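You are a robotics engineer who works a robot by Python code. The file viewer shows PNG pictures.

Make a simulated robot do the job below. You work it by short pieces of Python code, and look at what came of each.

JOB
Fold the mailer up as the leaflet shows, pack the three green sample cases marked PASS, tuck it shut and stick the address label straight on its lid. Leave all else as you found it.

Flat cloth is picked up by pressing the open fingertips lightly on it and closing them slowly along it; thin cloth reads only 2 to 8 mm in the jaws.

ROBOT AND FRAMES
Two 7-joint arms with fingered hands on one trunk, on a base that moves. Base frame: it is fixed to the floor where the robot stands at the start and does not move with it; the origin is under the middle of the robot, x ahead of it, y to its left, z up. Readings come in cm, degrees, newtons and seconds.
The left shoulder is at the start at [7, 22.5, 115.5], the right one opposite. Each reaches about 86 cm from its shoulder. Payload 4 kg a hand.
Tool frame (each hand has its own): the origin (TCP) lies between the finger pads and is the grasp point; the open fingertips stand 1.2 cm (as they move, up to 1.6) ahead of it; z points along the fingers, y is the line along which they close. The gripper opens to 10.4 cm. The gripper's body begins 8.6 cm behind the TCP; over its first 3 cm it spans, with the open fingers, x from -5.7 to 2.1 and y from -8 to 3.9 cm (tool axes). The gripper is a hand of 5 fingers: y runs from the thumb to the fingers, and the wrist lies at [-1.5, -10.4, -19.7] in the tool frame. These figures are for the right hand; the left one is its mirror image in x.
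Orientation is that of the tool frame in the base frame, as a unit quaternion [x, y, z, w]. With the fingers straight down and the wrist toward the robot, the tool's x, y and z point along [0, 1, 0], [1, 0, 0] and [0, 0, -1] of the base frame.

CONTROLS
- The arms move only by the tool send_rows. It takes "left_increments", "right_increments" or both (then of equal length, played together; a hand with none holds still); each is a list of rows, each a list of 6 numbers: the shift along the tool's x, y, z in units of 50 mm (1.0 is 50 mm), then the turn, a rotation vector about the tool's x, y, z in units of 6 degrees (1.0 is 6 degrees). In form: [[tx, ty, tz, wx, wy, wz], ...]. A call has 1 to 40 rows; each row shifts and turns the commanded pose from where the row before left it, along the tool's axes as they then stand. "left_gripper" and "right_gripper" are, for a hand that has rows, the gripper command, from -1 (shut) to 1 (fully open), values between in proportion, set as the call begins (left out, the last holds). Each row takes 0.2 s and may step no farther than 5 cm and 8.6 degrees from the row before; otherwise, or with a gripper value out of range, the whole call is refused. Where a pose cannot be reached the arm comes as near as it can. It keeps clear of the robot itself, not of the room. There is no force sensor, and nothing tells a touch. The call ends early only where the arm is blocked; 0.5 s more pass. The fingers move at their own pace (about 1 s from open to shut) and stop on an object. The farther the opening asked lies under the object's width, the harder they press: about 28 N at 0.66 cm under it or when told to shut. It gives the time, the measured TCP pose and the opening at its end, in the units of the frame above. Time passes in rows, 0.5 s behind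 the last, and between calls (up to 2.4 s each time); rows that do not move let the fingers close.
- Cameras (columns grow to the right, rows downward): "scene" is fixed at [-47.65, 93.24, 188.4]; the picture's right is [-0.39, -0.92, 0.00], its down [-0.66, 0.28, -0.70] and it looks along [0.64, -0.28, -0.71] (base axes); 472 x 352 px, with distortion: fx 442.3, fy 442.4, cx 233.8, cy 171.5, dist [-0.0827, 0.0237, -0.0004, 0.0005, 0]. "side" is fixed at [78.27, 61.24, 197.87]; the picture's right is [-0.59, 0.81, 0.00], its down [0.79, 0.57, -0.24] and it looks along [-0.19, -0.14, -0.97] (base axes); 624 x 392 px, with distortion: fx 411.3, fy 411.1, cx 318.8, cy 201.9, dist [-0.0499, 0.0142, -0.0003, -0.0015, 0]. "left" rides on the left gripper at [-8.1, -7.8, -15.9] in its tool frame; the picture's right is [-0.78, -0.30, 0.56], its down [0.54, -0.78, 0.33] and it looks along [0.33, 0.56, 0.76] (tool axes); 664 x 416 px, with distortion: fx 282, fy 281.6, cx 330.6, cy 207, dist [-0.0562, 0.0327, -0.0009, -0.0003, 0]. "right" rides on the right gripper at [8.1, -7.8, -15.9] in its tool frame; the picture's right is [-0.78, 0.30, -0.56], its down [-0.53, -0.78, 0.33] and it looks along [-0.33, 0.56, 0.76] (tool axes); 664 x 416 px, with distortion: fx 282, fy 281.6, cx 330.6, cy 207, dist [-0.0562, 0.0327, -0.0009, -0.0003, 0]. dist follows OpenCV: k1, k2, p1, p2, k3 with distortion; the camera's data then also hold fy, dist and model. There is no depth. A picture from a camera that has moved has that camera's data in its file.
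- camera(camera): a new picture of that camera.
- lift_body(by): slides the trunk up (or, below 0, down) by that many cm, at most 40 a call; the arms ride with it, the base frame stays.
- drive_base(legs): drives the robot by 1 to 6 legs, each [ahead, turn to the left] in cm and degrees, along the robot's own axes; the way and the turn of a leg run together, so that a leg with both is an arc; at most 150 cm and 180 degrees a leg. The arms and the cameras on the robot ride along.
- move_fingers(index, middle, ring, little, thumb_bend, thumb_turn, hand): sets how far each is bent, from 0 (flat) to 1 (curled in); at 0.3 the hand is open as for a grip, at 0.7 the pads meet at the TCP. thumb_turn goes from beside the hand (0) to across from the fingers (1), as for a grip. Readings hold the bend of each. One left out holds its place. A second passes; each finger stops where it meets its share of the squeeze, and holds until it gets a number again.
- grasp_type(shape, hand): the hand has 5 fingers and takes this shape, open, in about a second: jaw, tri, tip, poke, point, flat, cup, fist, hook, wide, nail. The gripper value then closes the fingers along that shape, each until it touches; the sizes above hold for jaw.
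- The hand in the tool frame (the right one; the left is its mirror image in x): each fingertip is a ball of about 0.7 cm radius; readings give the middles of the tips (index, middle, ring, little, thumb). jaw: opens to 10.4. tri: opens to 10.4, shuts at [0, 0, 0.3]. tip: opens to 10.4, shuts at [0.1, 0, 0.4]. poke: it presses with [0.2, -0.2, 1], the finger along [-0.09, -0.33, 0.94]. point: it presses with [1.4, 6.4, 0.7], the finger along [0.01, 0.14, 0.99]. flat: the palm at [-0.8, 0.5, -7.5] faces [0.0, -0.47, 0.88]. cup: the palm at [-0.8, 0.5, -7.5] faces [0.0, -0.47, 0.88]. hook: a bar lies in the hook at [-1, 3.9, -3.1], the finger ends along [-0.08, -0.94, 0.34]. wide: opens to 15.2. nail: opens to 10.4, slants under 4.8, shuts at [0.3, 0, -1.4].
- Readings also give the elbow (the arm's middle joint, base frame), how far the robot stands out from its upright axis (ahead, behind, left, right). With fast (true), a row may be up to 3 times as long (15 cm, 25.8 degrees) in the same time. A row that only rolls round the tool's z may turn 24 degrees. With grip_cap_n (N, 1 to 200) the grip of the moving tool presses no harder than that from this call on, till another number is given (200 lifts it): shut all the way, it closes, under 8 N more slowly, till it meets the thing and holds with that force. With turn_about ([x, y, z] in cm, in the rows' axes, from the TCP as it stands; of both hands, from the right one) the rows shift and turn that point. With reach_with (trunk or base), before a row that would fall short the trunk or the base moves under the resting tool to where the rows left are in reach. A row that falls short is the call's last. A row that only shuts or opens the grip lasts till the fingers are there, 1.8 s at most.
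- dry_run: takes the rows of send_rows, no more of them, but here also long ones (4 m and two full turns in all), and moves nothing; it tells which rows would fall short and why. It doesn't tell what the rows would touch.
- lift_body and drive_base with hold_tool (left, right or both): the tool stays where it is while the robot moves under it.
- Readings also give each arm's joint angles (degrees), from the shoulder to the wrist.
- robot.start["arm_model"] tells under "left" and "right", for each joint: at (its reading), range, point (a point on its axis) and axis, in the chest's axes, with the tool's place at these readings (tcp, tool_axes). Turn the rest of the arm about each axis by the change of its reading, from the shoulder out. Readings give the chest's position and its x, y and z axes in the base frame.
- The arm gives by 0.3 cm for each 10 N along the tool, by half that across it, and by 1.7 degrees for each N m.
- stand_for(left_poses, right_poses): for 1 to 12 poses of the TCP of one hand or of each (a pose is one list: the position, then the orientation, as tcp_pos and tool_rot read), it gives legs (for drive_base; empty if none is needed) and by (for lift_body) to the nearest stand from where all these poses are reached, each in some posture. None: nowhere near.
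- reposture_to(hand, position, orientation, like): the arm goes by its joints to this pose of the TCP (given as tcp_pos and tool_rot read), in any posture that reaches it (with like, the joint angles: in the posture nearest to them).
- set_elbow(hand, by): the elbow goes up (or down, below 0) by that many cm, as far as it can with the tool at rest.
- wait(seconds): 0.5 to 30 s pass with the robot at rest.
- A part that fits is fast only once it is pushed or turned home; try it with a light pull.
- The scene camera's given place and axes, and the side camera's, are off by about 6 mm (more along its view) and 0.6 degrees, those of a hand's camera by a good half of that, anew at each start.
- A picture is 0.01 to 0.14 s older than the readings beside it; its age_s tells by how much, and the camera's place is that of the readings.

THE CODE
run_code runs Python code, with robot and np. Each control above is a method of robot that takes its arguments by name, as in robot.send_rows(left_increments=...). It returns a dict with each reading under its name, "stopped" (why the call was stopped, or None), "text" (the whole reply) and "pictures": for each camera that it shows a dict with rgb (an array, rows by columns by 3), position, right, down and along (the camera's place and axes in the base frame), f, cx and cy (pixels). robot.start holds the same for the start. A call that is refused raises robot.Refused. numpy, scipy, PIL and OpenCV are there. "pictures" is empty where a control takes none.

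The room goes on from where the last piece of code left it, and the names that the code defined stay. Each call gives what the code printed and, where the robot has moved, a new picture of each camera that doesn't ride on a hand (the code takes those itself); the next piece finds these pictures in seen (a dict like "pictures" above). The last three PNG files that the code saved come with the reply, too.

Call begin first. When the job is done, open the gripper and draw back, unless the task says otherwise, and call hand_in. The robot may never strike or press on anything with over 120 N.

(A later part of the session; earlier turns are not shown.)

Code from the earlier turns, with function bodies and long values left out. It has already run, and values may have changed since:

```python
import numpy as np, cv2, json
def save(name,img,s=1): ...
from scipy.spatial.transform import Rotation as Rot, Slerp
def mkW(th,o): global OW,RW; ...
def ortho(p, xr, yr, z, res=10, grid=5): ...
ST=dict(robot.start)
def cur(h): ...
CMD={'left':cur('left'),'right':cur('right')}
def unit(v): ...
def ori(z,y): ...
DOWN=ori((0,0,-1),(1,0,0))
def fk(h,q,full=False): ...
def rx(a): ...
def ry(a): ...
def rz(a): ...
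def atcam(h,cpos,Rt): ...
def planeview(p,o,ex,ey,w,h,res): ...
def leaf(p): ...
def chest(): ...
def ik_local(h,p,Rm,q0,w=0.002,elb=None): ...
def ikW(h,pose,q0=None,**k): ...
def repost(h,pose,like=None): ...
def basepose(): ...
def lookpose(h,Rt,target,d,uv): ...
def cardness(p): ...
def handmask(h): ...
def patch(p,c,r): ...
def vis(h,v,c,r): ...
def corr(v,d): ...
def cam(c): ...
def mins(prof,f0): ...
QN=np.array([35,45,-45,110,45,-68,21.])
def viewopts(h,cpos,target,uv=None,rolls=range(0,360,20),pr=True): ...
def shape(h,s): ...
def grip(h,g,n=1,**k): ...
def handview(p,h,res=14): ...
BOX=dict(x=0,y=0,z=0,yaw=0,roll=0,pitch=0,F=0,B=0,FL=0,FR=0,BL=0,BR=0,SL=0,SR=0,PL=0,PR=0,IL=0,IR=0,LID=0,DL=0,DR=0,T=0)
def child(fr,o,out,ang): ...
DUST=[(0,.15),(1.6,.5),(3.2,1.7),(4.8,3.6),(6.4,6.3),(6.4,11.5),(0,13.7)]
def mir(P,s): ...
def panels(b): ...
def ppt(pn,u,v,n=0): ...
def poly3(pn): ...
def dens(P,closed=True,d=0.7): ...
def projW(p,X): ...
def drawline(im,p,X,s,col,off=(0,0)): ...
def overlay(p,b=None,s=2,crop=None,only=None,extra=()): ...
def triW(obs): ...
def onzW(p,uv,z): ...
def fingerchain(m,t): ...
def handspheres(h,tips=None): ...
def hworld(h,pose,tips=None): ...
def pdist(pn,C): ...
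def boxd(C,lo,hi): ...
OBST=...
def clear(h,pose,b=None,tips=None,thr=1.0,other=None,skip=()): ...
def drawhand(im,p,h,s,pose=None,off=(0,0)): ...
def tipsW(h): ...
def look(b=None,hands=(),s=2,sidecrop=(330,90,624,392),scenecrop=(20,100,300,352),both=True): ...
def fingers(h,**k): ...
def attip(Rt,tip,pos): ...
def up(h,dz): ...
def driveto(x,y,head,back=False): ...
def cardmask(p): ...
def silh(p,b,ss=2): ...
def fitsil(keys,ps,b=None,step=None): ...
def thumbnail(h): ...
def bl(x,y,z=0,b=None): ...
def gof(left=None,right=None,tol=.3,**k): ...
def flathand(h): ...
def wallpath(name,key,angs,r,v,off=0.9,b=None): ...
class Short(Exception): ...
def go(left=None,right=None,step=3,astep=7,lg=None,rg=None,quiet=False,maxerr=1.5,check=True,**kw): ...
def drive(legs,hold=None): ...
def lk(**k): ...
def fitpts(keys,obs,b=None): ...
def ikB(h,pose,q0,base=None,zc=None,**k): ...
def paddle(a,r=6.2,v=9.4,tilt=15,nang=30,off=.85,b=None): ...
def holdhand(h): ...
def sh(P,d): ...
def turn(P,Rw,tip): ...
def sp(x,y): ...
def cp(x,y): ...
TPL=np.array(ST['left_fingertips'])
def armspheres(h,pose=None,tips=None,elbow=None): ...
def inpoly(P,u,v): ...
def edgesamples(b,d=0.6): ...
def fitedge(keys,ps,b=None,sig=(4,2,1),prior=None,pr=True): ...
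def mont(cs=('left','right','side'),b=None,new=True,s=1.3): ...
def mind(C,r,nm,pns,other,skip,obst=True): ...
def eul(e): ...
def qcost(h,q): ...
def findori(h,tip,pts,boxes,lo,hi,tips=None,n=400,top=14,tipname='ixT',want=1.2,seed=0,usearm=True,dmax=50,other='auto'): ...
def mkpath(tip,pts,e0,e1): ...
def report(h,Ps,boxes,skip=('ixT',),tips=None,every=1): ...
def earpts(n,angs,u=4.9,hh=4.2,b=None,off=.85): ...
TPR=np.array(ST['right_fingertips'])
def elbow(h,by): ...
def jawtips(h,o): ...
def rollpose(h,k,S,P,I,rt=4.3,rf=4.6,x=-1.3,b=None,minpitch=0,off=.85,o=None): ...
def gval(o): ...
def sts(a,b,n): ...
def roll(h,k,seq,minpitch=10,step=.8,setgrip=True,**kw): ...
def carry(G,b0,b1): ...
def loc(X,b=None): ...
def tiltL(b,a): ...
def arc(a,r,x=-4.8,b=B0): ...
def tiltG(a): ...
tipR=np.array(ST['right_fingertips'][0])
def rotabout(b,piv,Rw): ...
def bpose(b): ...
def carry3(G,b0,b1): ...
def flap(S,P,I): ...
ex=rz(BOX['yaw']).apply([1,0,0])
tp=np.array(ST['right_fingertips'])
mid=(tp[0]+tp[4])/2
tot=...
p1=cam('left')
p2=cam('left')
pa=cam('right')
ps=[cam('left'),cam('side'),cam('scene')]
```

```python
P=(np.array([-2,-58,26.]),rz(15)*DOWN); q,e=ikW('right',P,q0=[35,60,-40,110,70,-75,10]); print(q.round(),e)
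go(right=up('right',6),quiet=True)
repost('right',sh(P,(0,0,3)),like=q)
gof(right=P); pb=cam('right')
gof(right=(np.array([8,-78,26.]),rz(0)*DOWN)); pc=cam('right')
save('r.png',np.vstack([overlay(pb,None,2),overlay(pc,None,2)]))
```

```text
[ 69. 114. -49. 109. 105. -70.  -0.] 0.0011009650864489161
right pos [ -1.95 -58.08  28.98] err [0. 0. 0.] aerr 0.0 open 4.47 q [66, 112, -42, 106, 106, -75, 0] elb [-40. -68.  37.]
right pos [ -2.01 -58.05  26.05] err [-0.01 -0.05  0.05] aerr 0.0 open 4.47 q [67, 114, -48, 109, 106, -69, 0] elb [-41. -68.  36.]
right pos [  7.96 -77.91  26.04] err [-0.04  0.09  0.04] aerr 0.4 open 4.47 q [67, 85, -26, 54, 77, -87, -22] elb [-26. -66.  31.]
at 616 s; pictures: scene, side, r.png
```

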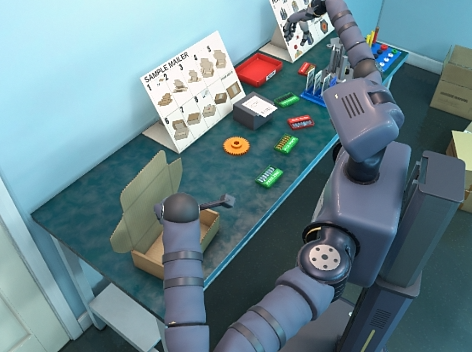

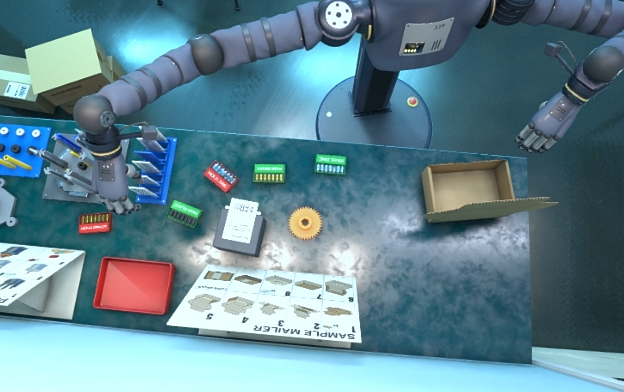

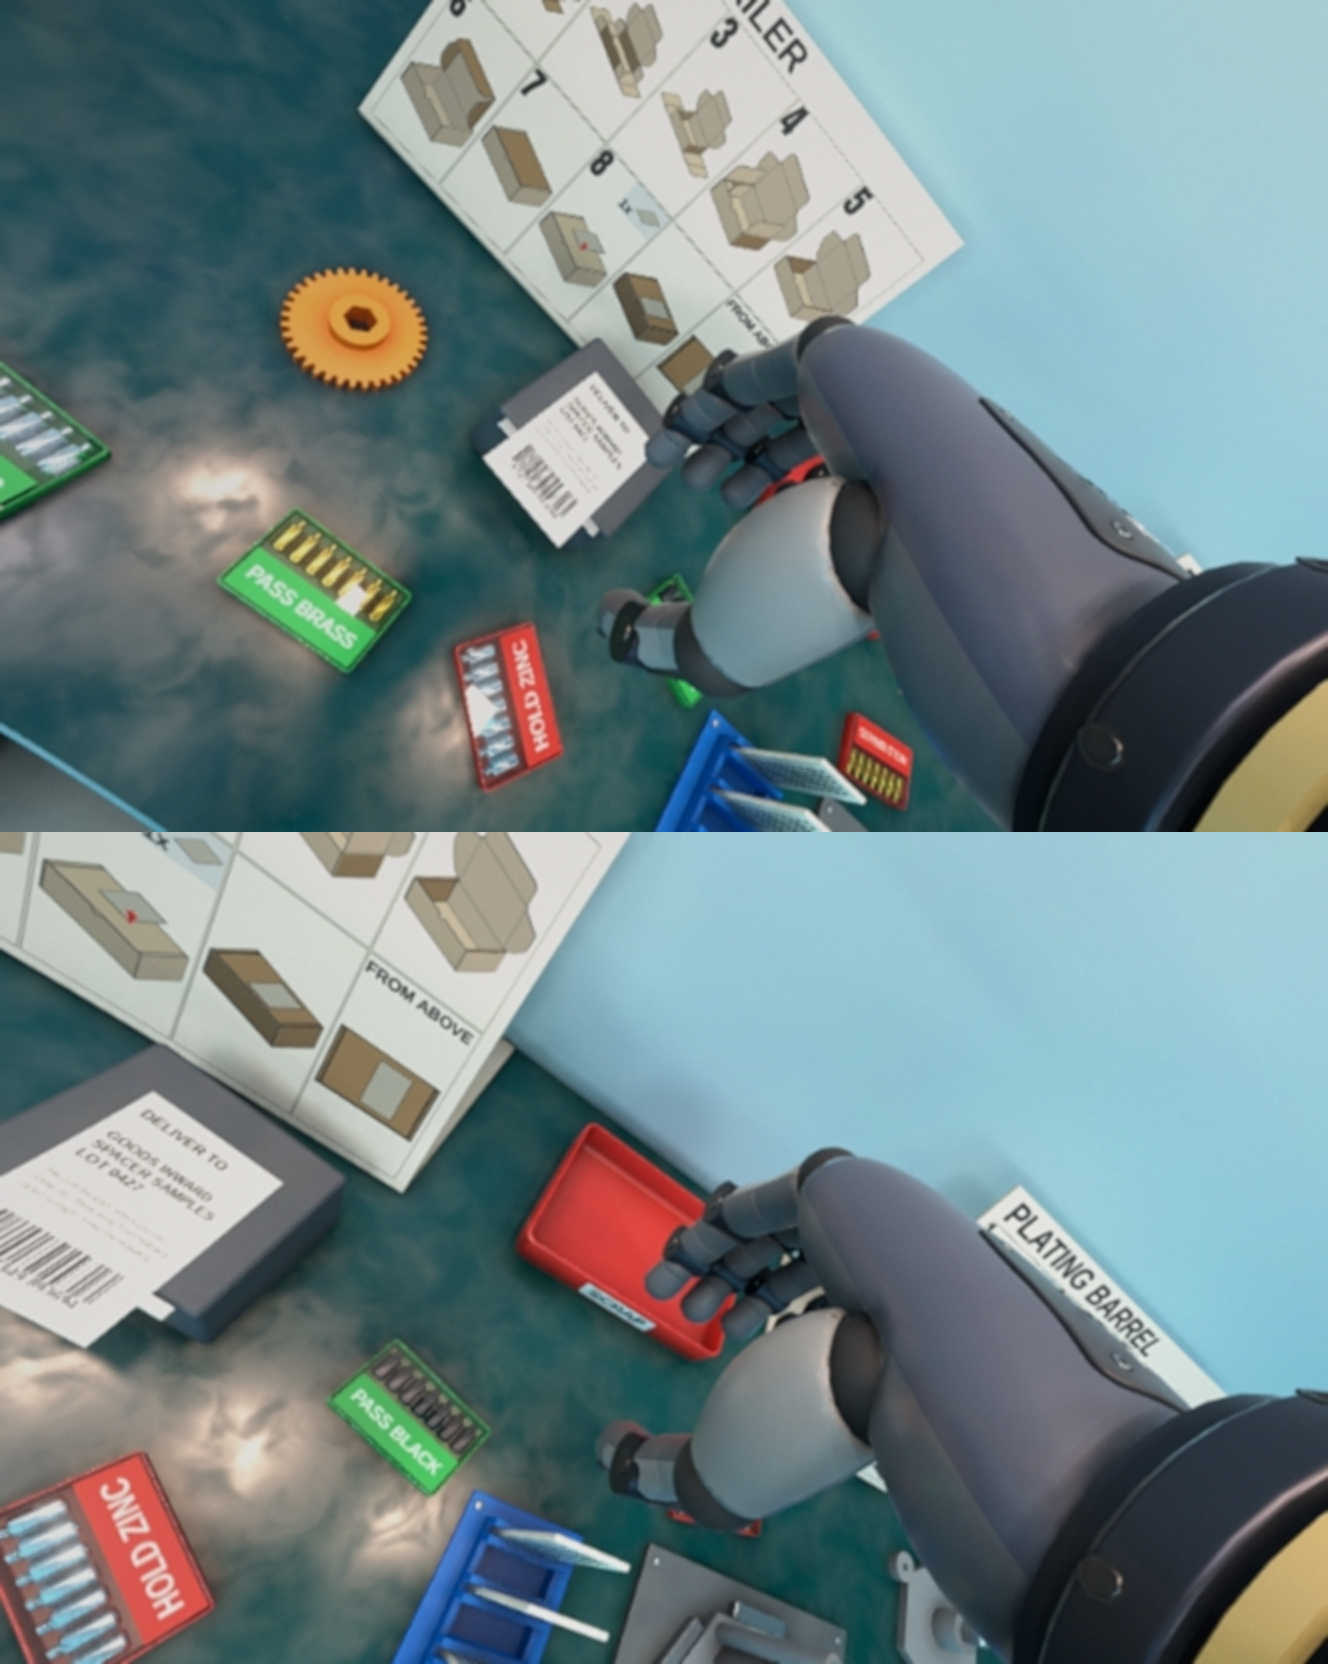

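```python
h2=lambda u,v:((u+.5)/2-.5,(v+.5)/2-.5)
for n,a,b_ in [('brass FL',(428,724),(218,580)),('brass BL',(502,656),(294,510)),('brass BR',(588,768),(412,595)),('zinc BR',(368,578),(112,453))]:
    print(n,triW([(pa,h2(*a)),(pb,h2(*b_))]))
for n,a,b_ in [('label BL',(594,372),(153,259)),('label FR',(559,548),(87,516)),('black BL',(678,574),(396,508)),('black FR',(694,709),(432,664)),('rack corner',(714,709),(478,660)),('card',(866,804),(630,735)),('disp BL',(598,338),(162,212)),('hold',(532,622),(144,621))]:
    print(n,triW([(pb,h2(*a)),(pc,h2(*b_))]))
zb=lambda z:z+OW[2]
ims=[ortho(pa,(-18,-2),(-58,-26),zb(2.2),res=25,grid=2),ortho(pb,(-18,-2),(-72,-40),zb(2.2),res=25,grid=2),ortho(pc,(-2,14),(-90,-58),zb(2.2),res=25,grid=2)]
save('o.png',np.vstack(ims))
```

```text
brass FL (array([ -9.83, -47.33,  -0.17]), [0.04, 0.04])
brass BL (array([ -4.45, -46.92,   0.01]), [0.04, 0.04])
brass BR (array([ -3.74, -56.02,   0.59]), [0.04, 0.04])
zinc BR (array([ -8.42, -38.2 ,  -0.3 ]), [0.05, 0.05])
label BL (array([ 15.26, -53.75,   6.86]), [0.03, 0.03])
label FR (array([  3.08, -60.28,   6.95]), [0.0, 0.0])
black BL (array([ 11.35, -71.51,   0.8 ]), [0.04, 0.04])
black FR (array([  3.5 , -78.57,   1.33]), [0.07, 0.07])
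rack corner (array([  5.14, -81.56,  -0.33]), [0.11, 0.11])
card (array([  3.43, -88.42,  10.85]), [0.11, 0.11])
disp BL (array([ 18.04, -52.08,   6.63]), [0.01, 0.01])
hold (array([  0.19, -63.81,   0.37]), [0.13, 0.13])
at 616 s; pictures: o.png
```

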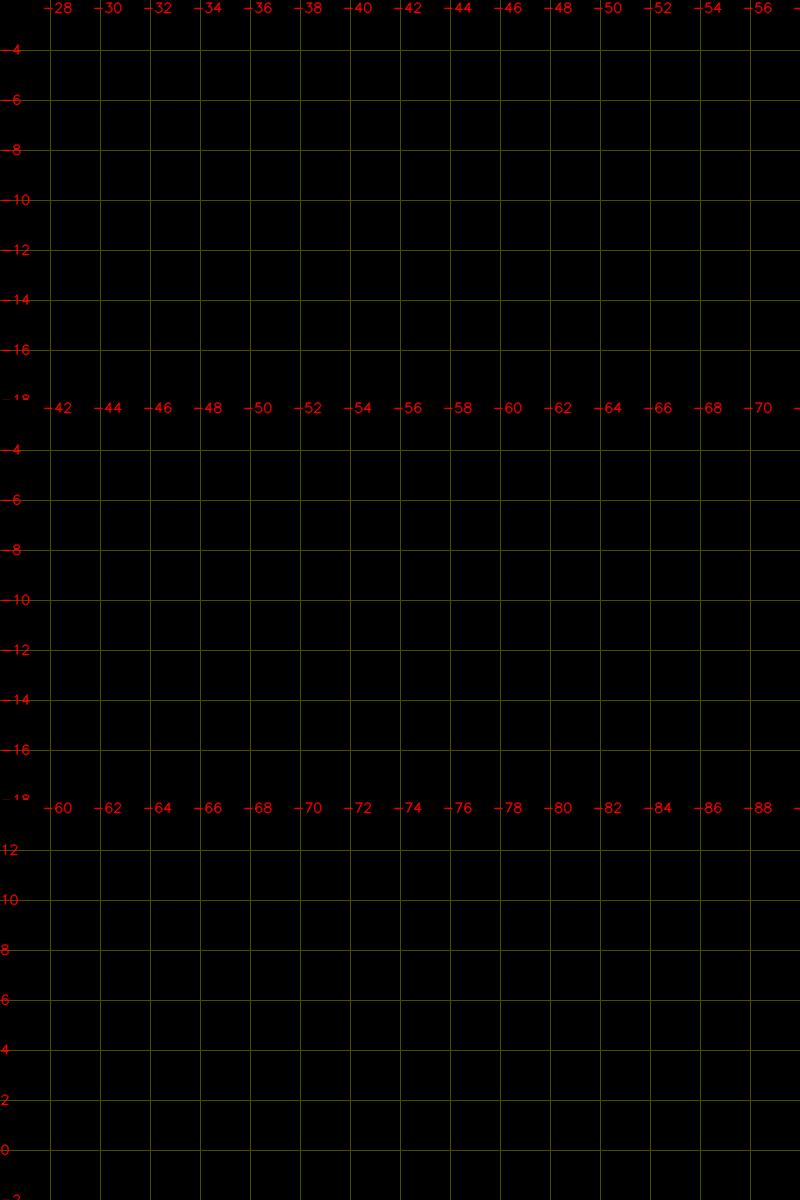

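```python
def bestz(p1,p2,xr,yr,zs,res=15):
    out=[]
    for z in zs:
        a=cv2.cvtColor(ortho(p1,xr,yr,z,res,0),cv2.COLOR_RGB2GRAY).astype(float); b=cv2.cvtColor(ortho(p2,xr,yr,z,res,0),cv2.COLOR_RGB2GRAY).astype(float)
        out.append(np.corrcoef(a.ravel(),b.ravel())[0,1])
    i=int(np.argmax(out)); return zs[i],out[i]
zs=np.arange(-.5,3,.1)
print(bestz(pa,pb,(-9.3,-7.3),(-54,-48),zs), bestz(pa,pb,(-6.8,-4.6),(-52,-48),zs))
ims=[ortho(pa,(-18,-2),(-58,-26),1.2,res=30,grid=2),ortho(pb,(-18,-2),(-72,-40),1.2,res=30,grid=2),ortho(pc,(-2,14),(-90,-58),1.2,res=30,grid=2)]
save('o.png',np.vstack(ims))
```

```text
(np.float64(0.6999999999999997), np.float64(0.9301107914608031)) (np.float64(0.3999999999999998), np.float64(0.952751128325989))
at 616 s; pictures: o.png
```

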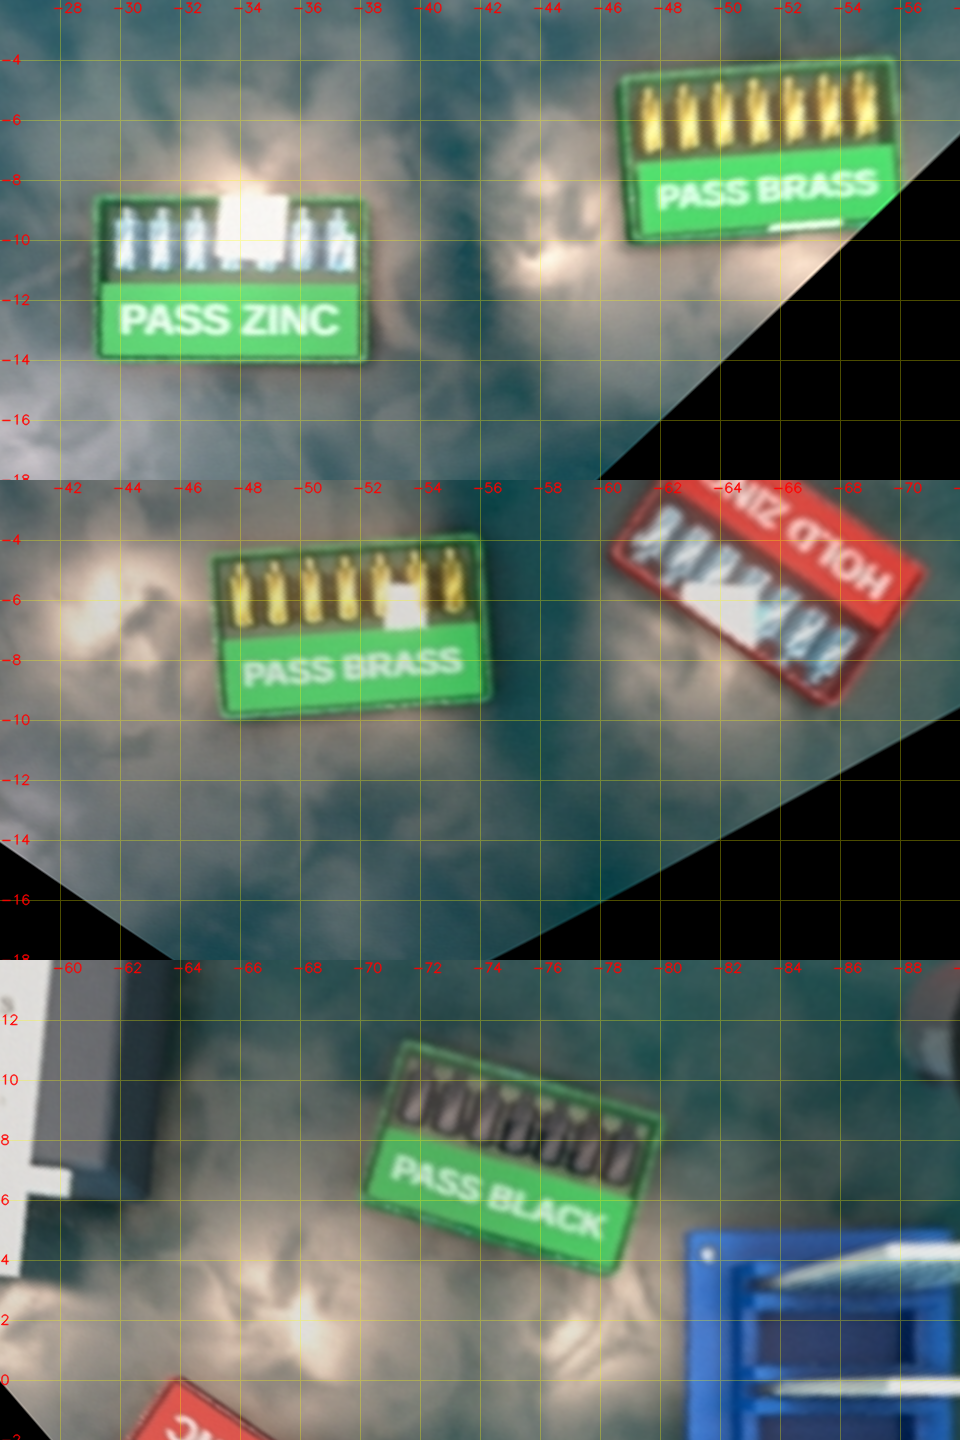

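```python
CASES={'zinc':(-11.3,-33.7,-1.0),'brass':(-6.9,-51.6,4.0),'black':(7.35,-75.0,-16.5)}
print(DUST)
LH=(bl(0.0,4,1.05),rz(-80+BOX['yaw'])*DOWN); oth=armspheres('left',LH,jawtips('left',4),ikB('left',LH,[62,50,-71,103,96,-61,-41])[2])
for L in(4,8,12,16): print(L,mind(*oth,{k:v for k,v in panels(dict(BOX,LID=L)).items() if k in('LID','T','DL')},None,(),obst=False))
def dpt(k,L,D,u=5.2,v=7.5,off=.88):
    b=dict(BOX,LID=L); b['D'+k]=D; pn=panels(b)['D'+k]; s=np.sign(pn[0][2][2]); return ppt(pn,u,s*v,-off),b
seqD=[(0,0),(10,5),(11,25),(11,50),(9,75),(4,98),(-2,120)]
pb_=[dpt('R',*s) for s in seqD]; pts=[p for p,b in pb_]; boxes=[b for p,b in pb_]; print(loc(np.array(pts)).round(1))
OBST['zinc']=((-14.2,-38.4,0),(-8.4,-29,1)); OBST['brass']=((-10,-56.3,0),(-3.8,-47,1))
e0,e1=findori('right',tipR,pts,boxes,(-20,-70,-70),(140,30,80),tips=TPR,n=900,top=30,want=.8,dmax=60,other=oth)
```

```text
[(0, 0.15), (1.6, 0.5), (3.2, 1.7), (4.8, 3.6), (6.4, 6.3), (6.4, 11.5), (0, 13.7)]
4 (1.56, 'LID', 'palm')
8 (1.39, 'LID', 'palm')
12 (1.2, 'LID', 'palm')
16 (1.0, 'LID', 'palm')
[[  9.6 -15.6  14.6]
 [  7.8 -15.6  14.7]
 [  5.9 -15.4  14.5]
 [  3.9 -14.4  14.3]
 [  2.8 -12.5  14.3]
 [  2.9 -10.5  14.8]
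 [  4.1  -8.5  15.2]]
(np.float64(0.41), np.float64(0.07), array([53.,  8., 36.]), array([38.,  8., 54.]), [[54, 33, -31, 91, 87, -91, 17], [41, 37, -26, 109, 87, -83, 34], [38, 31, -27, 113, 78, -75, 50]])
(np.float64(0.43), np.float64(0.08), array([26., 13., 39.]), array([51., 11., 41.]), [[49, 37, -32, 110, 73, -84, 56], [45, 39, -30, 114, 81, -85, 47], [52, 29, -35, 103, 84, -87, 36]])
(np.float64(0.52), np.float64(0.12), array([32., -5., 55.]), array([12., -0., 74.]), [[29, 39, -21, 109, 84, -59, 31], [12, 36, -15, 126, 69, -53, 50], [8, 17, -19, 130, 44, -54, 65]])
(np.float64(0.54), np.float64(0.09), array([53.,  7., 66.]), array([41., 30., 77.]), [[43, 28, -20, 80, 102, -89, 18], [34, 34, -19, 100, 100, -83, 42], [38, 28, -25, 105, 92, -79, 67]])
at 616 s; pictures: none, as the robot has not moved
```

```python
seqD=[(-3,0),(12,8),(15,25),(15,50),(12,75),(6,98),(0,118)]
pb_=[dpt('R',*s,u=5.0) for s in seqD]; pts=[p for p,b in pb_]; boxes=[b for p,b in pb_]
PD=mkpath(tipR,pts,(48,3,58),(32,10,66))
LH=(bl(0.5,4,1.05),rz(-80+BOX['yaw'])*DOWN)
oth=armspheres('left',LH,jawtips('left',4),ikB('left',LH,[62,50,-71,103,96,-61,-41])[2])
print([mind(*hworld('right',P,TPR),panels(b),oth,('ixT',)) for P,b in zip(PD,boxes)])
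print(clear('left',sh(LH,(-1,0,12)),BOX,thr=3),clear('left',LH,BOX,thr=3))
shape('right','point'); grip('right',-1,2); tipR=np.array(ST['right_fingertips'][0]); PD=mkpath(tipR,pts,(48,3,58),(32,10,66))
inw=rz(BOX['yaw']).apply([0,1,0]); ex=rz(BOX['yaw']).apply([1,0,0])
gof(left=[sh(LH,-2.5*ex+(0,0,13)),sh(LH,-2*ex+(0,0,9))],right=[(np.array([-2,-45,26.]),rz(25)*DOWN),sh(PD[0],-inw*8+ex+(0,0,3))])
go(left=[sh(LH,(0,0,3)),sh(LH,(0,0,1))],step=1.5,quiet=True); go(left=sh(LH,(0,0,-.55)),step=.5)
gof(right=[sh(PD[0],-inw*4+ex*.7),sh(PD[0],ex*.3)],step=1.5)
mont(['left','right','side','scene'])
```

```text
[(0.25, 'DR', 'ix'), (0.41, 'DR', 'ix'), (0.59, 'DR', 'ix'), (0.78, 'DR', 'ix'), (0.86, 'DR', 'ix'), (0.85, 'DR', 'ix'), (0.78, 'DR', 'ix')]
{'LID': ('palm', 2.3), 'T': ('palm', 2.3)} {'table': ('ixT', 0.1), 'base': ('ixT', -0.1), 'B': ('li', 1.0), 'FL': ('th', 2.4), 'BL': ('th', 2.3), 'LID': ('palm', 1.0), 'DL': ('palm', 2.5), 'SL': ('th', 2.7), 'PL': ('th', 2.3), 'IL': ('th', 2.0)}
left pos [-7.7   9.75  9.94] err [ 0.01 -0.15 -0.11] aerr 0.2 open 3.98 q [71, 51, -67, 106, 101, -70, -34] elb [-35.  37.  24.]
right pos [  5.46 -20.15  16.77] err [-0.09  0.03  0.17] aerr 0.4 open 9.61 q [55, 52, -43, 84, 122, -74, 8] elb [-14. -55.  19.]
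left pos [-5.49 10.06  1.11] err [ 0.24 -0.17  0.61] aerr 0.4 open 4.09 q [63, 48, -71, 99, 96, -62, -42] elb [-35.  36.  21.]
right pos [  3.45 -12.31  13.84] err [-0.08  0.1   0.24] aerr 0.4 open 9.61 q [53, 44, -46, 88, 115, -65, 13] elb [-13. -52.  17.]
at 628 s; pictures: scene, side, m.png
```

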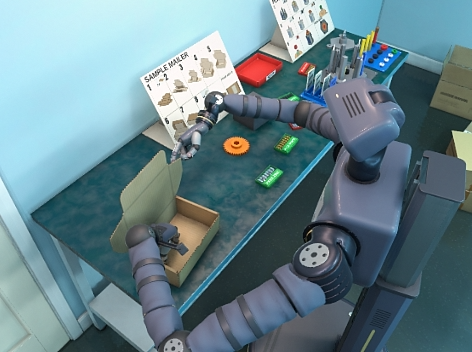

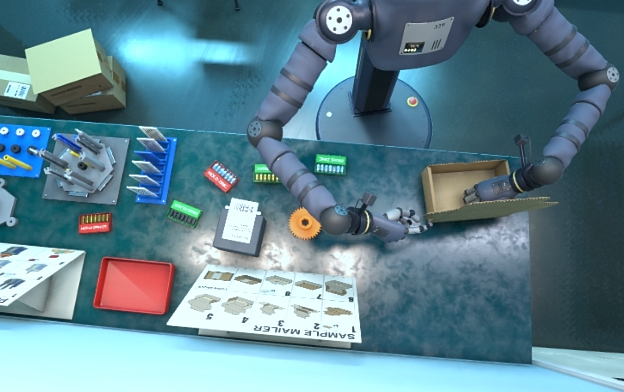

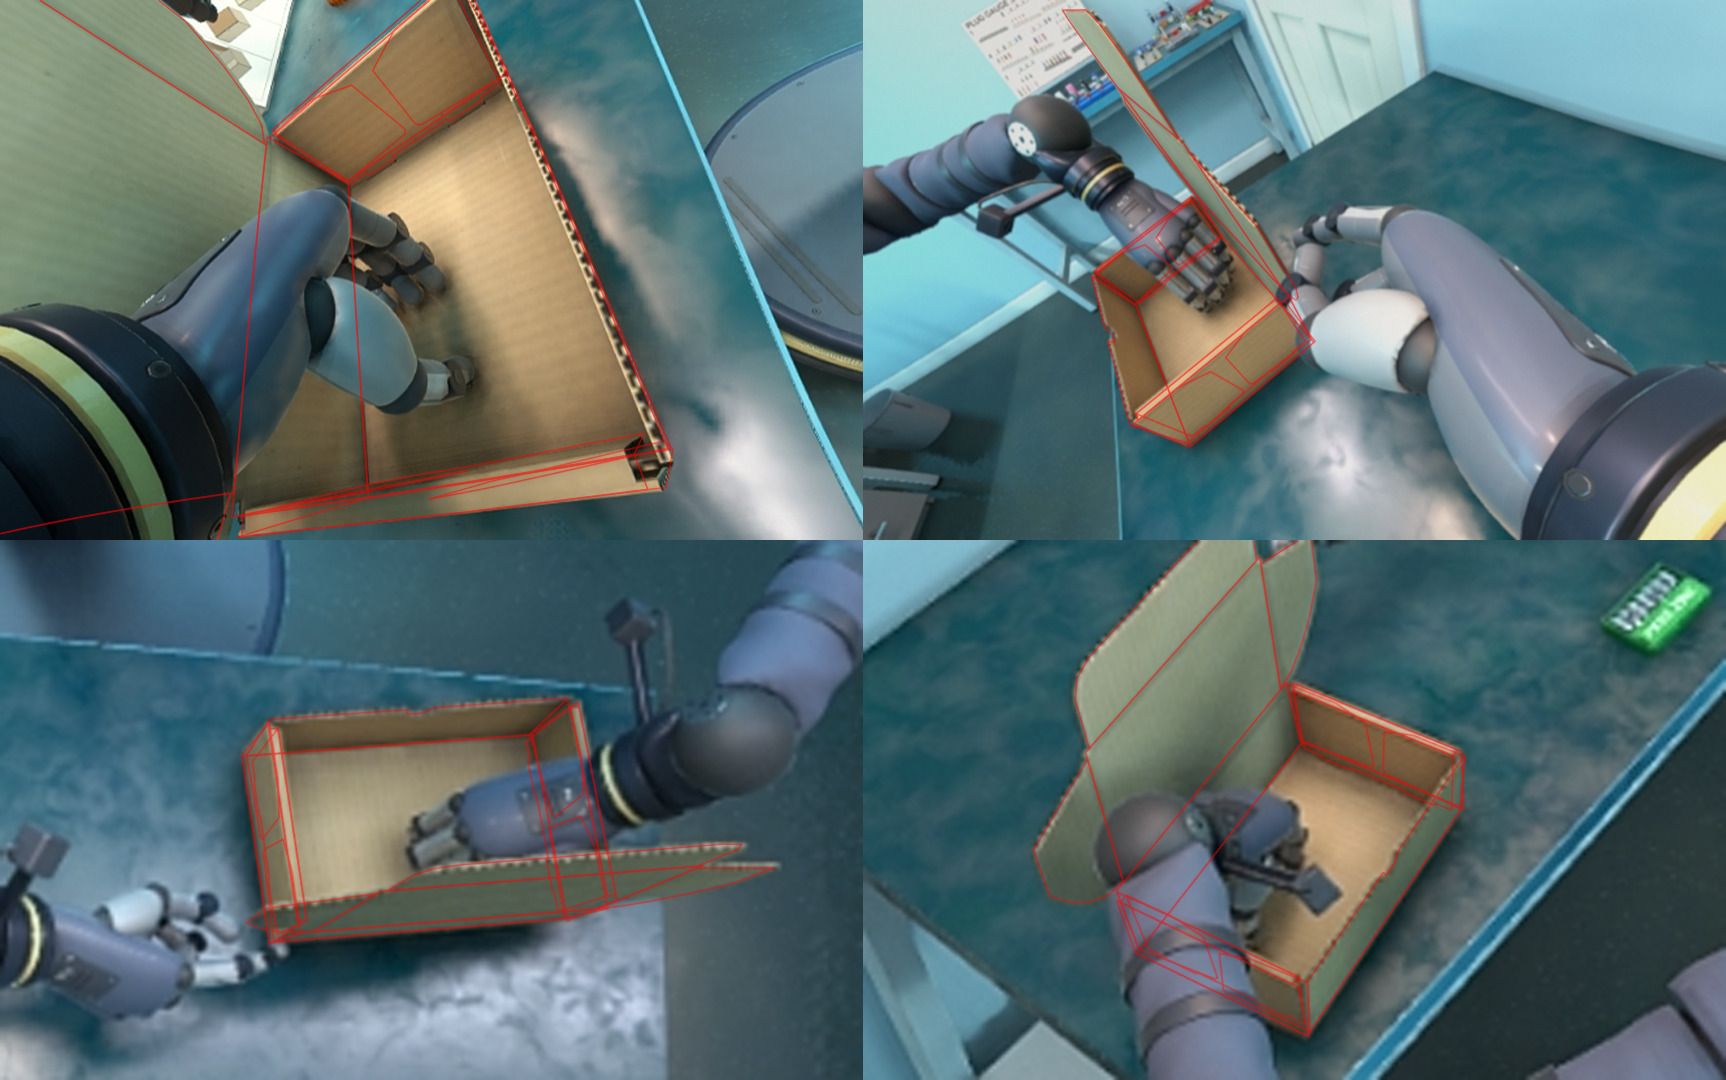

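```python
def allpics(): return [cam('left'),cam('right'),cam('side'),cam('scene')]
go(right=PD[:4],step=.8)
ps=allpics(); BOX.update(LID=15,DR=50)
BOX.update(fitedge(['LID','DR'],ps,sig=(4,2,1)))
mont(['left','right','side','scene'],new=False)
```

```text
right pos [ -4.04 -11.74  13.59] err [0.04 0.11 0.1 ] aerr 0.4 open 9.61 q [45, 55, -48, 111, 109, -49, 32] elb [-17. -57.  18.]
{'LID': 17.25, 'DR': 49.25}
at 631 s; pictures: scene, side, m.png
```

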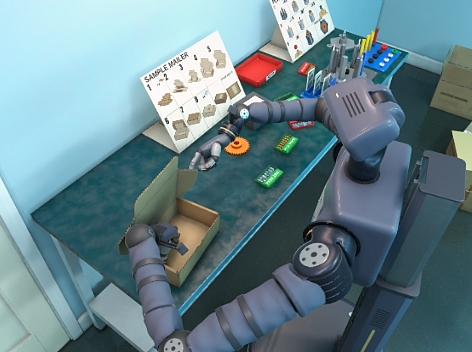

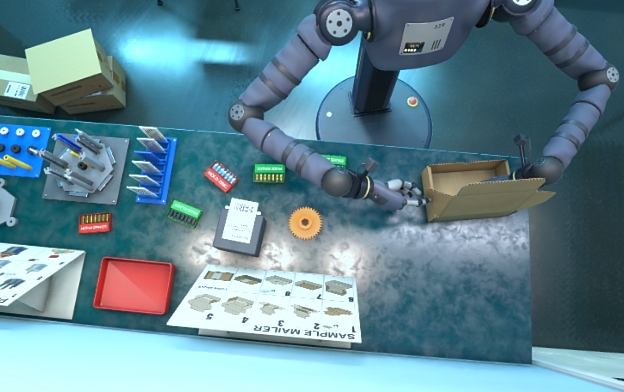

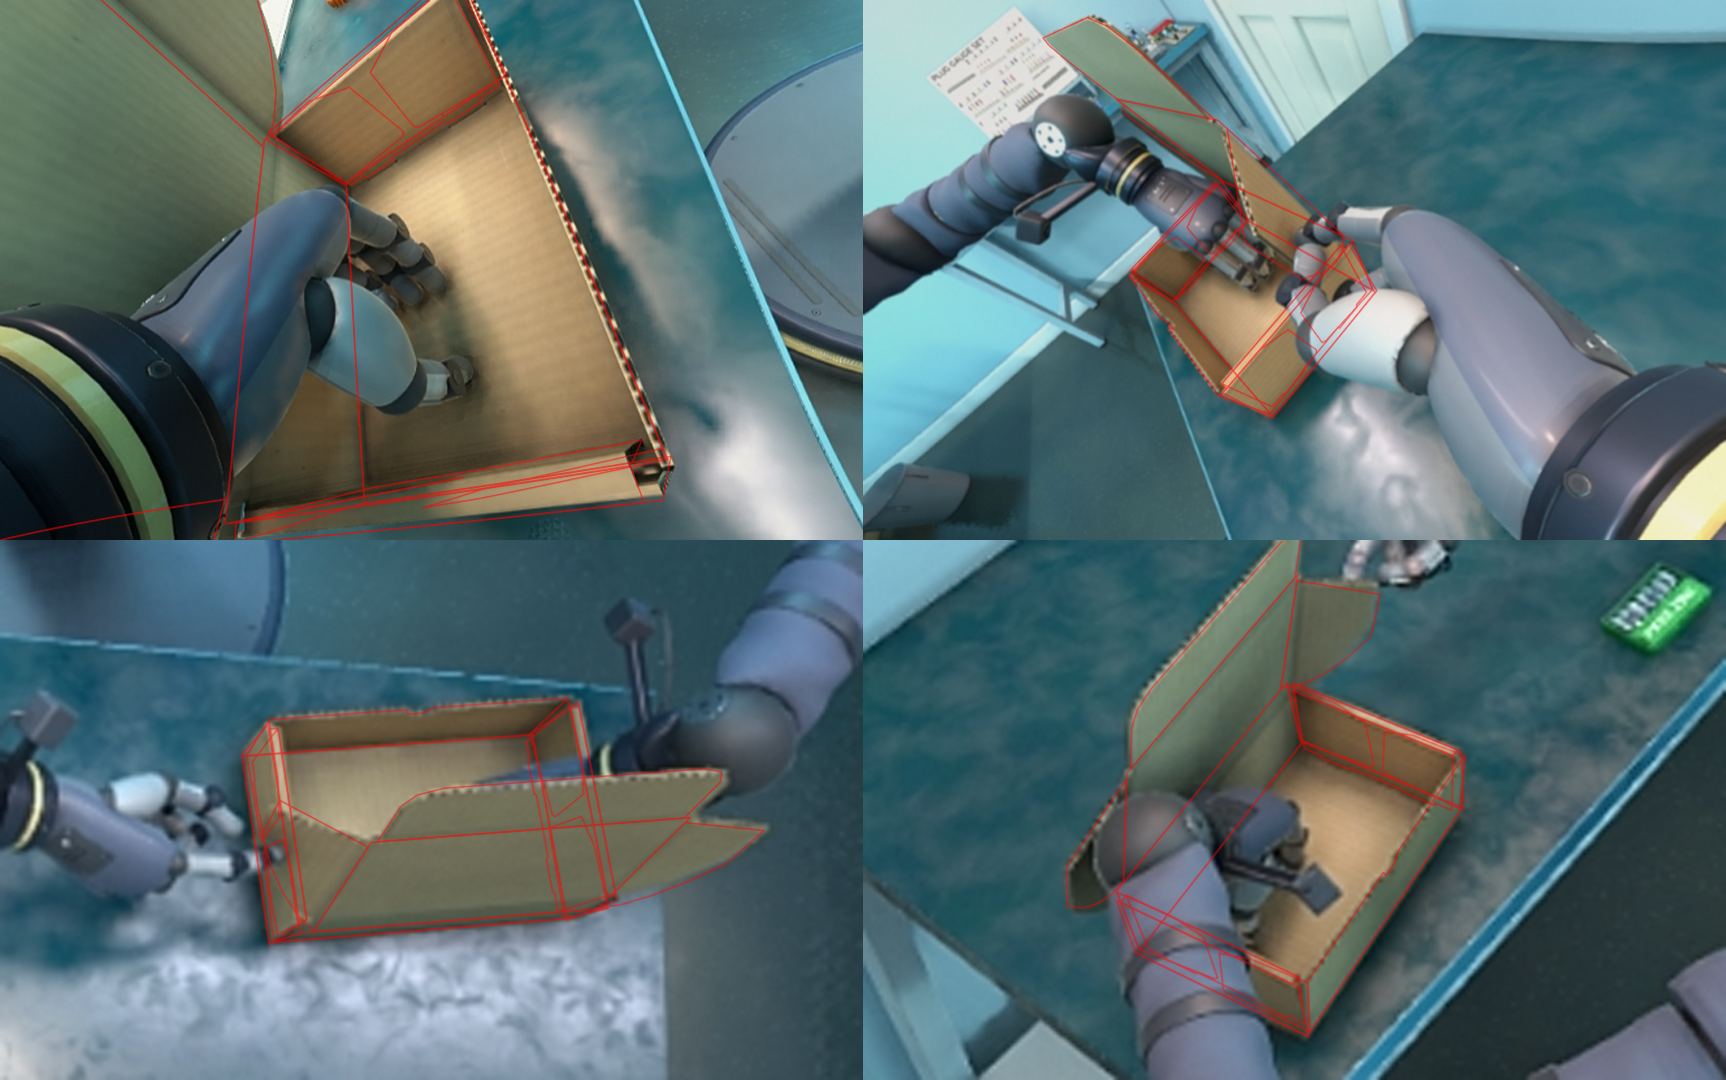

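```python
go(right=PD[4:],step=.7)
ps=allpics(); BOX.update(LID=2,DR=118); BOX.update(fitedge(['LID','DR'],ps,sig=(4,2,1)))
i1=overlay(ps[3],BOX,4,(90,130,260,290)); j1=overlay(ps[2],BOX,4,(400,130,570,290))
go(right=[PD[5],PD[4],sh(PD[4],-inw*4)],step=1)
ps=allpics(); BOX.update(LID=5,DR=82); BOX.update(fitedge(['LID','DR'],ps,sig=(4,2,1)))
save('z.png',np.vstack([np.hstack([i1,j1]),np.hstack([overlay(ps[3],BOX,4,(90,130,260,290)),overlay(ps[2],BOX,4,(400,130,570,290))])]))
mont(['left','right'],new=False)
```

```text
right pos [-5.28 -5.69 15.04] err [ 0.01 -0.    0.13] aerr 0.3 open 0.0 q [50, 50, -55, 117, 90, -40, 61] elb [-15. -54.  17.]
{'LID': 4.62, 'DR': 118.38}
right pos [ -4.89 -13.97  13.9 ] err [-0.    0.04  0.22] aerr 0.4 open 0.0 q [41, 61, -46, 114, 112, -45, 33] elb [-19. -59.  19.]
{'LID': 7.25, 'DR': 80.88}
at 636 s; pictures: scene, side, z.png, m.png
```

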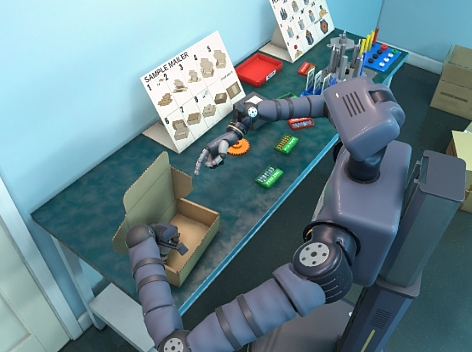

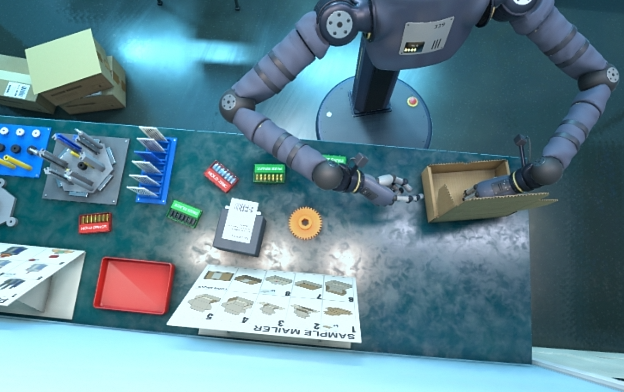

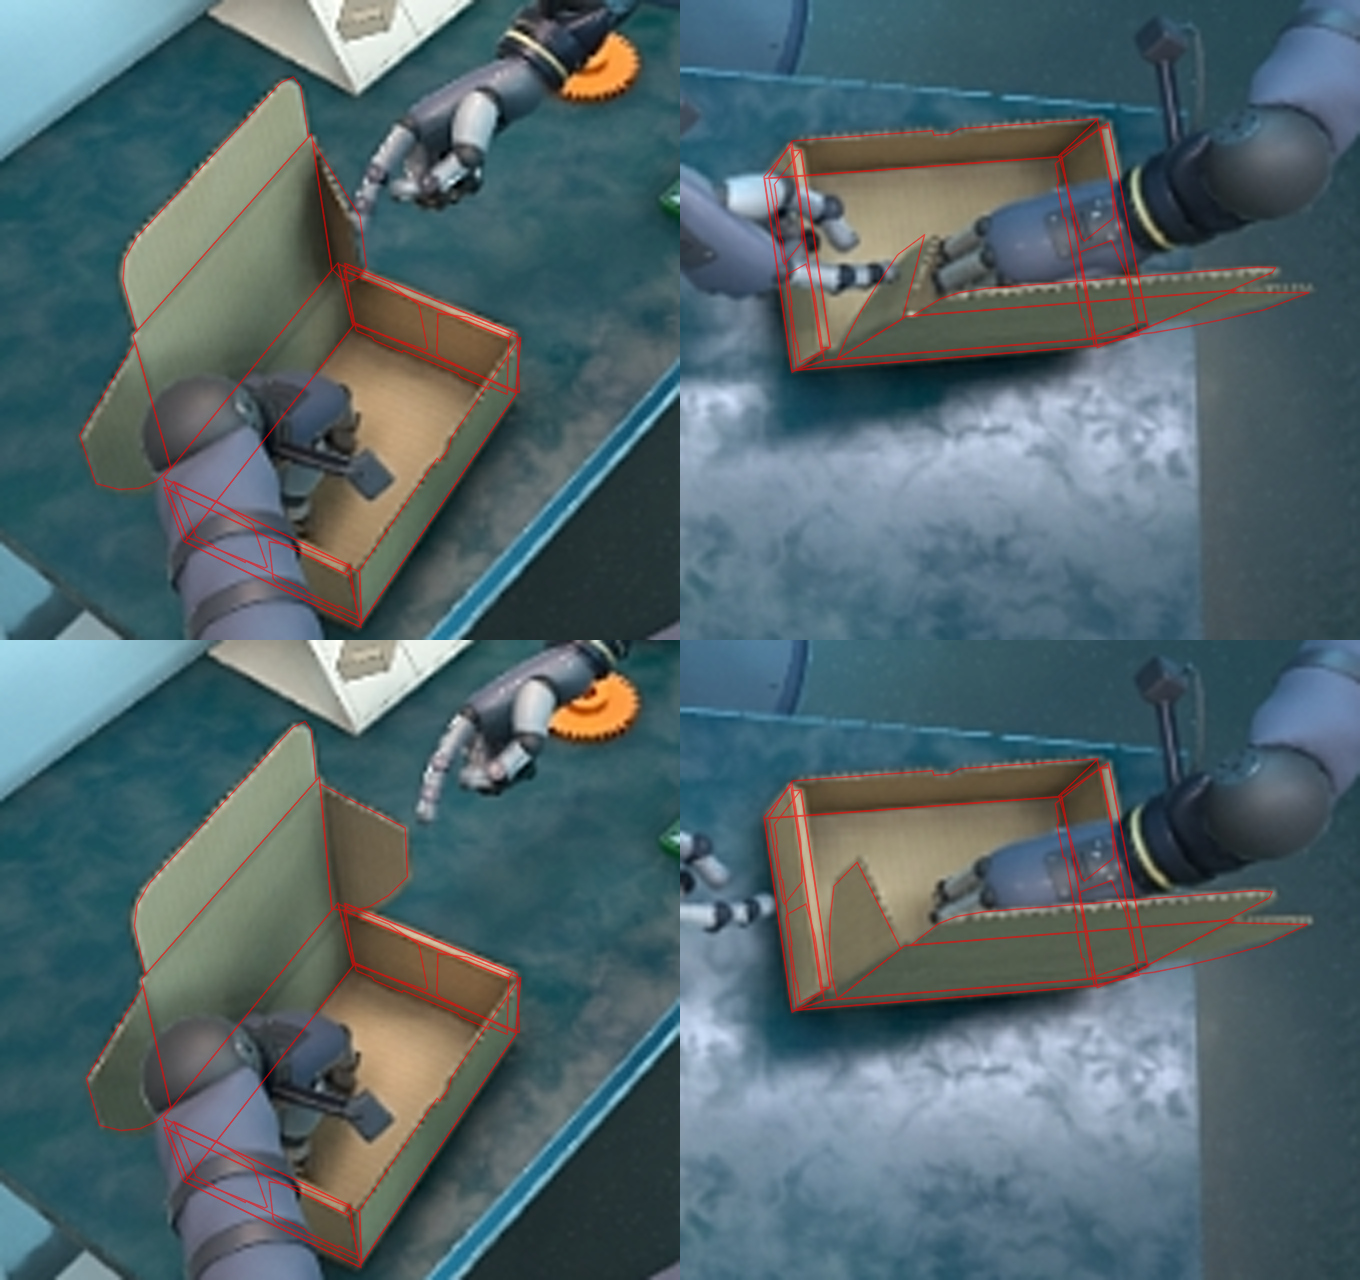

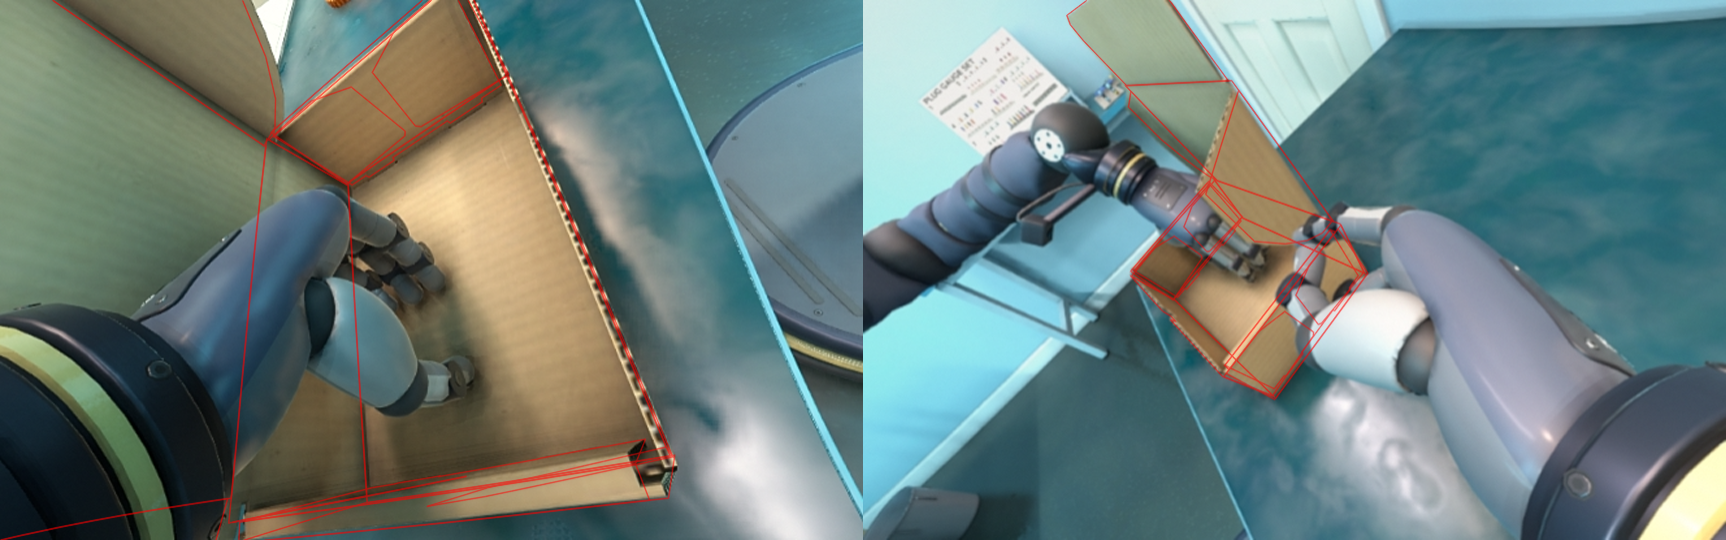

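```python
Pe=attip(PD[-1][1],tipR,dpt('R',2,126,u=5.0)[0])
go(right=[PD[4],PD[5],PD[6],Pe],step=.8,quiet=True)
ps=allpics(); BOX.update(LID=3,DR=126); BOX.update(fitedge(['LID','DR'],ps,sig=(2,1)))
go(right=[PD[6],PD[5],PD[4],sh(PD[4],-inw*4)],step=1)
ps=allpics(); BOX.update(LID=6,DR=87); BOX.update(fitedge(['LID','DR'],ps,sig=(2,1)))
mont(['left','right','side','scene'],new=False)
# which stands suit the left flap
def mirror_e(e,yaw): return (2*yaw-e[0],e[1],-e[2])
ptsL=[dpt('L',*s,u=5.0)[0] for s in seqD[:-1]+[(2,126)]]
PL_=mkpath(TPL[0],ptsL,mirror_e((48,3,58),BOX['yaw']),mirror_e((32,10,66),BOX['yaw']))
for hy in (80,60,45,30):
    RH=(bl(0.0,-2.5,1.05),rz(hy+BOX['yaw'])*DOWN); A=armspheres('right',RH,jawtips('right',4),ikB('right',RH,QN,(-50,15,5))[2])
    print(hy,[mind(*A,{k:v for k,v in panels(dict(BOX,LID=L)).items() if k!='base'},None,(),obst=False) for L in(6,12,18,24)])
for base in [basepose(),(-52,0,10),(-50,10,10),(-50,15,5),(-48,22,0)]:
    print(np.round(base),[(round(r[1],2),r[0].round().astype(int).tolist()) for r in [ikB('left',P,[45,50,-45,100,110,-55,20],base,w=1e-3) for P in(PL_[0],PL_[-1])]],ikB('right',(bl(0,-2.5,1),rz(55)*DOWN),QN,base,w=1e-3)[0].round())
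```

```text
{'LID': 4.88, 'DR': 125.25}
right pos [ -5.02 -13.95  13.82] err [-0.13  0.06  0.14] aerr 0.2 open 0.02 q [42, 61, -47, 114, 112, -46, 33] elb [-19. -59.  19.]
{'LID': 6.75, 'DR': 86.62}
80 [(-2.76, 'DR', 'wrist'), (-3.91, 'DR', 'wrist'), (-4.0, 'DR', 'wrist'), (-3.92, 'DR', 'wrist')]
60 [(0.05, 'DR', 'wrist'), (-1.06, 'DR', 'wrist'), (-2.09, 'DR', 'wrist'), (-2.5, 'DR', 'wrist')]
45 [(0.04, 'B', 'li'), (0.04, 'B', 'li'), (-0.06, 'DR', 'wrist'), (-0.81, 'DR', 'wrist')]
30 [(0.19, 'B', 'li'), (0.19, 'B', 'li'), (0.19, 'B', 'li'), (0.19, 'B', 'li')]
[-51. -15.  15.] [(np.float64(0.0), [64, 42, -42, 46, 119, -101, -16]), (np.float64(0.0), [41, 61, -37, 94, 127, -68, 16])] [ 47.  12. -60. 105.  32. -82.  29.]
[-52   0  10] [(np.float64(0.0), [52, 47, -41, 80, 120, -78, 2]), (np.float64(0.0), [42, 58, -45, 114, 110, -48, 38])] [ 42.  32. -53. 118.  44. -77.  20.]
[-50  10  10] [(np.float64(0.0), [50, 45, -46, 96, 114, -65, 15]), (np.float64(0.0), [41, 46, -47, 123, 85, -47, 62])] [ 33.  52. -45. 129.  53. -69.  15.]
[-50  15   5] [(np.float64(0.0), [48, 48, -46, 103, 110, -58, 22]), (np.float64(0.0), [35, 41, -42, 127, 71, -52, 73])] [ 34.  54. -44. 126.  59. -67.   6.]
[-48  22   0] [(np.float64(0.0), [45, 51, -48, 114, 100, -49, 36]), (np.float64(0.0), [27, 29, -37, 133, 53, -62, 82])] [ 31.  60. -41. 125.  68. -63.  -4.]
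at 642 s; pictures: scene, side, m.png
```

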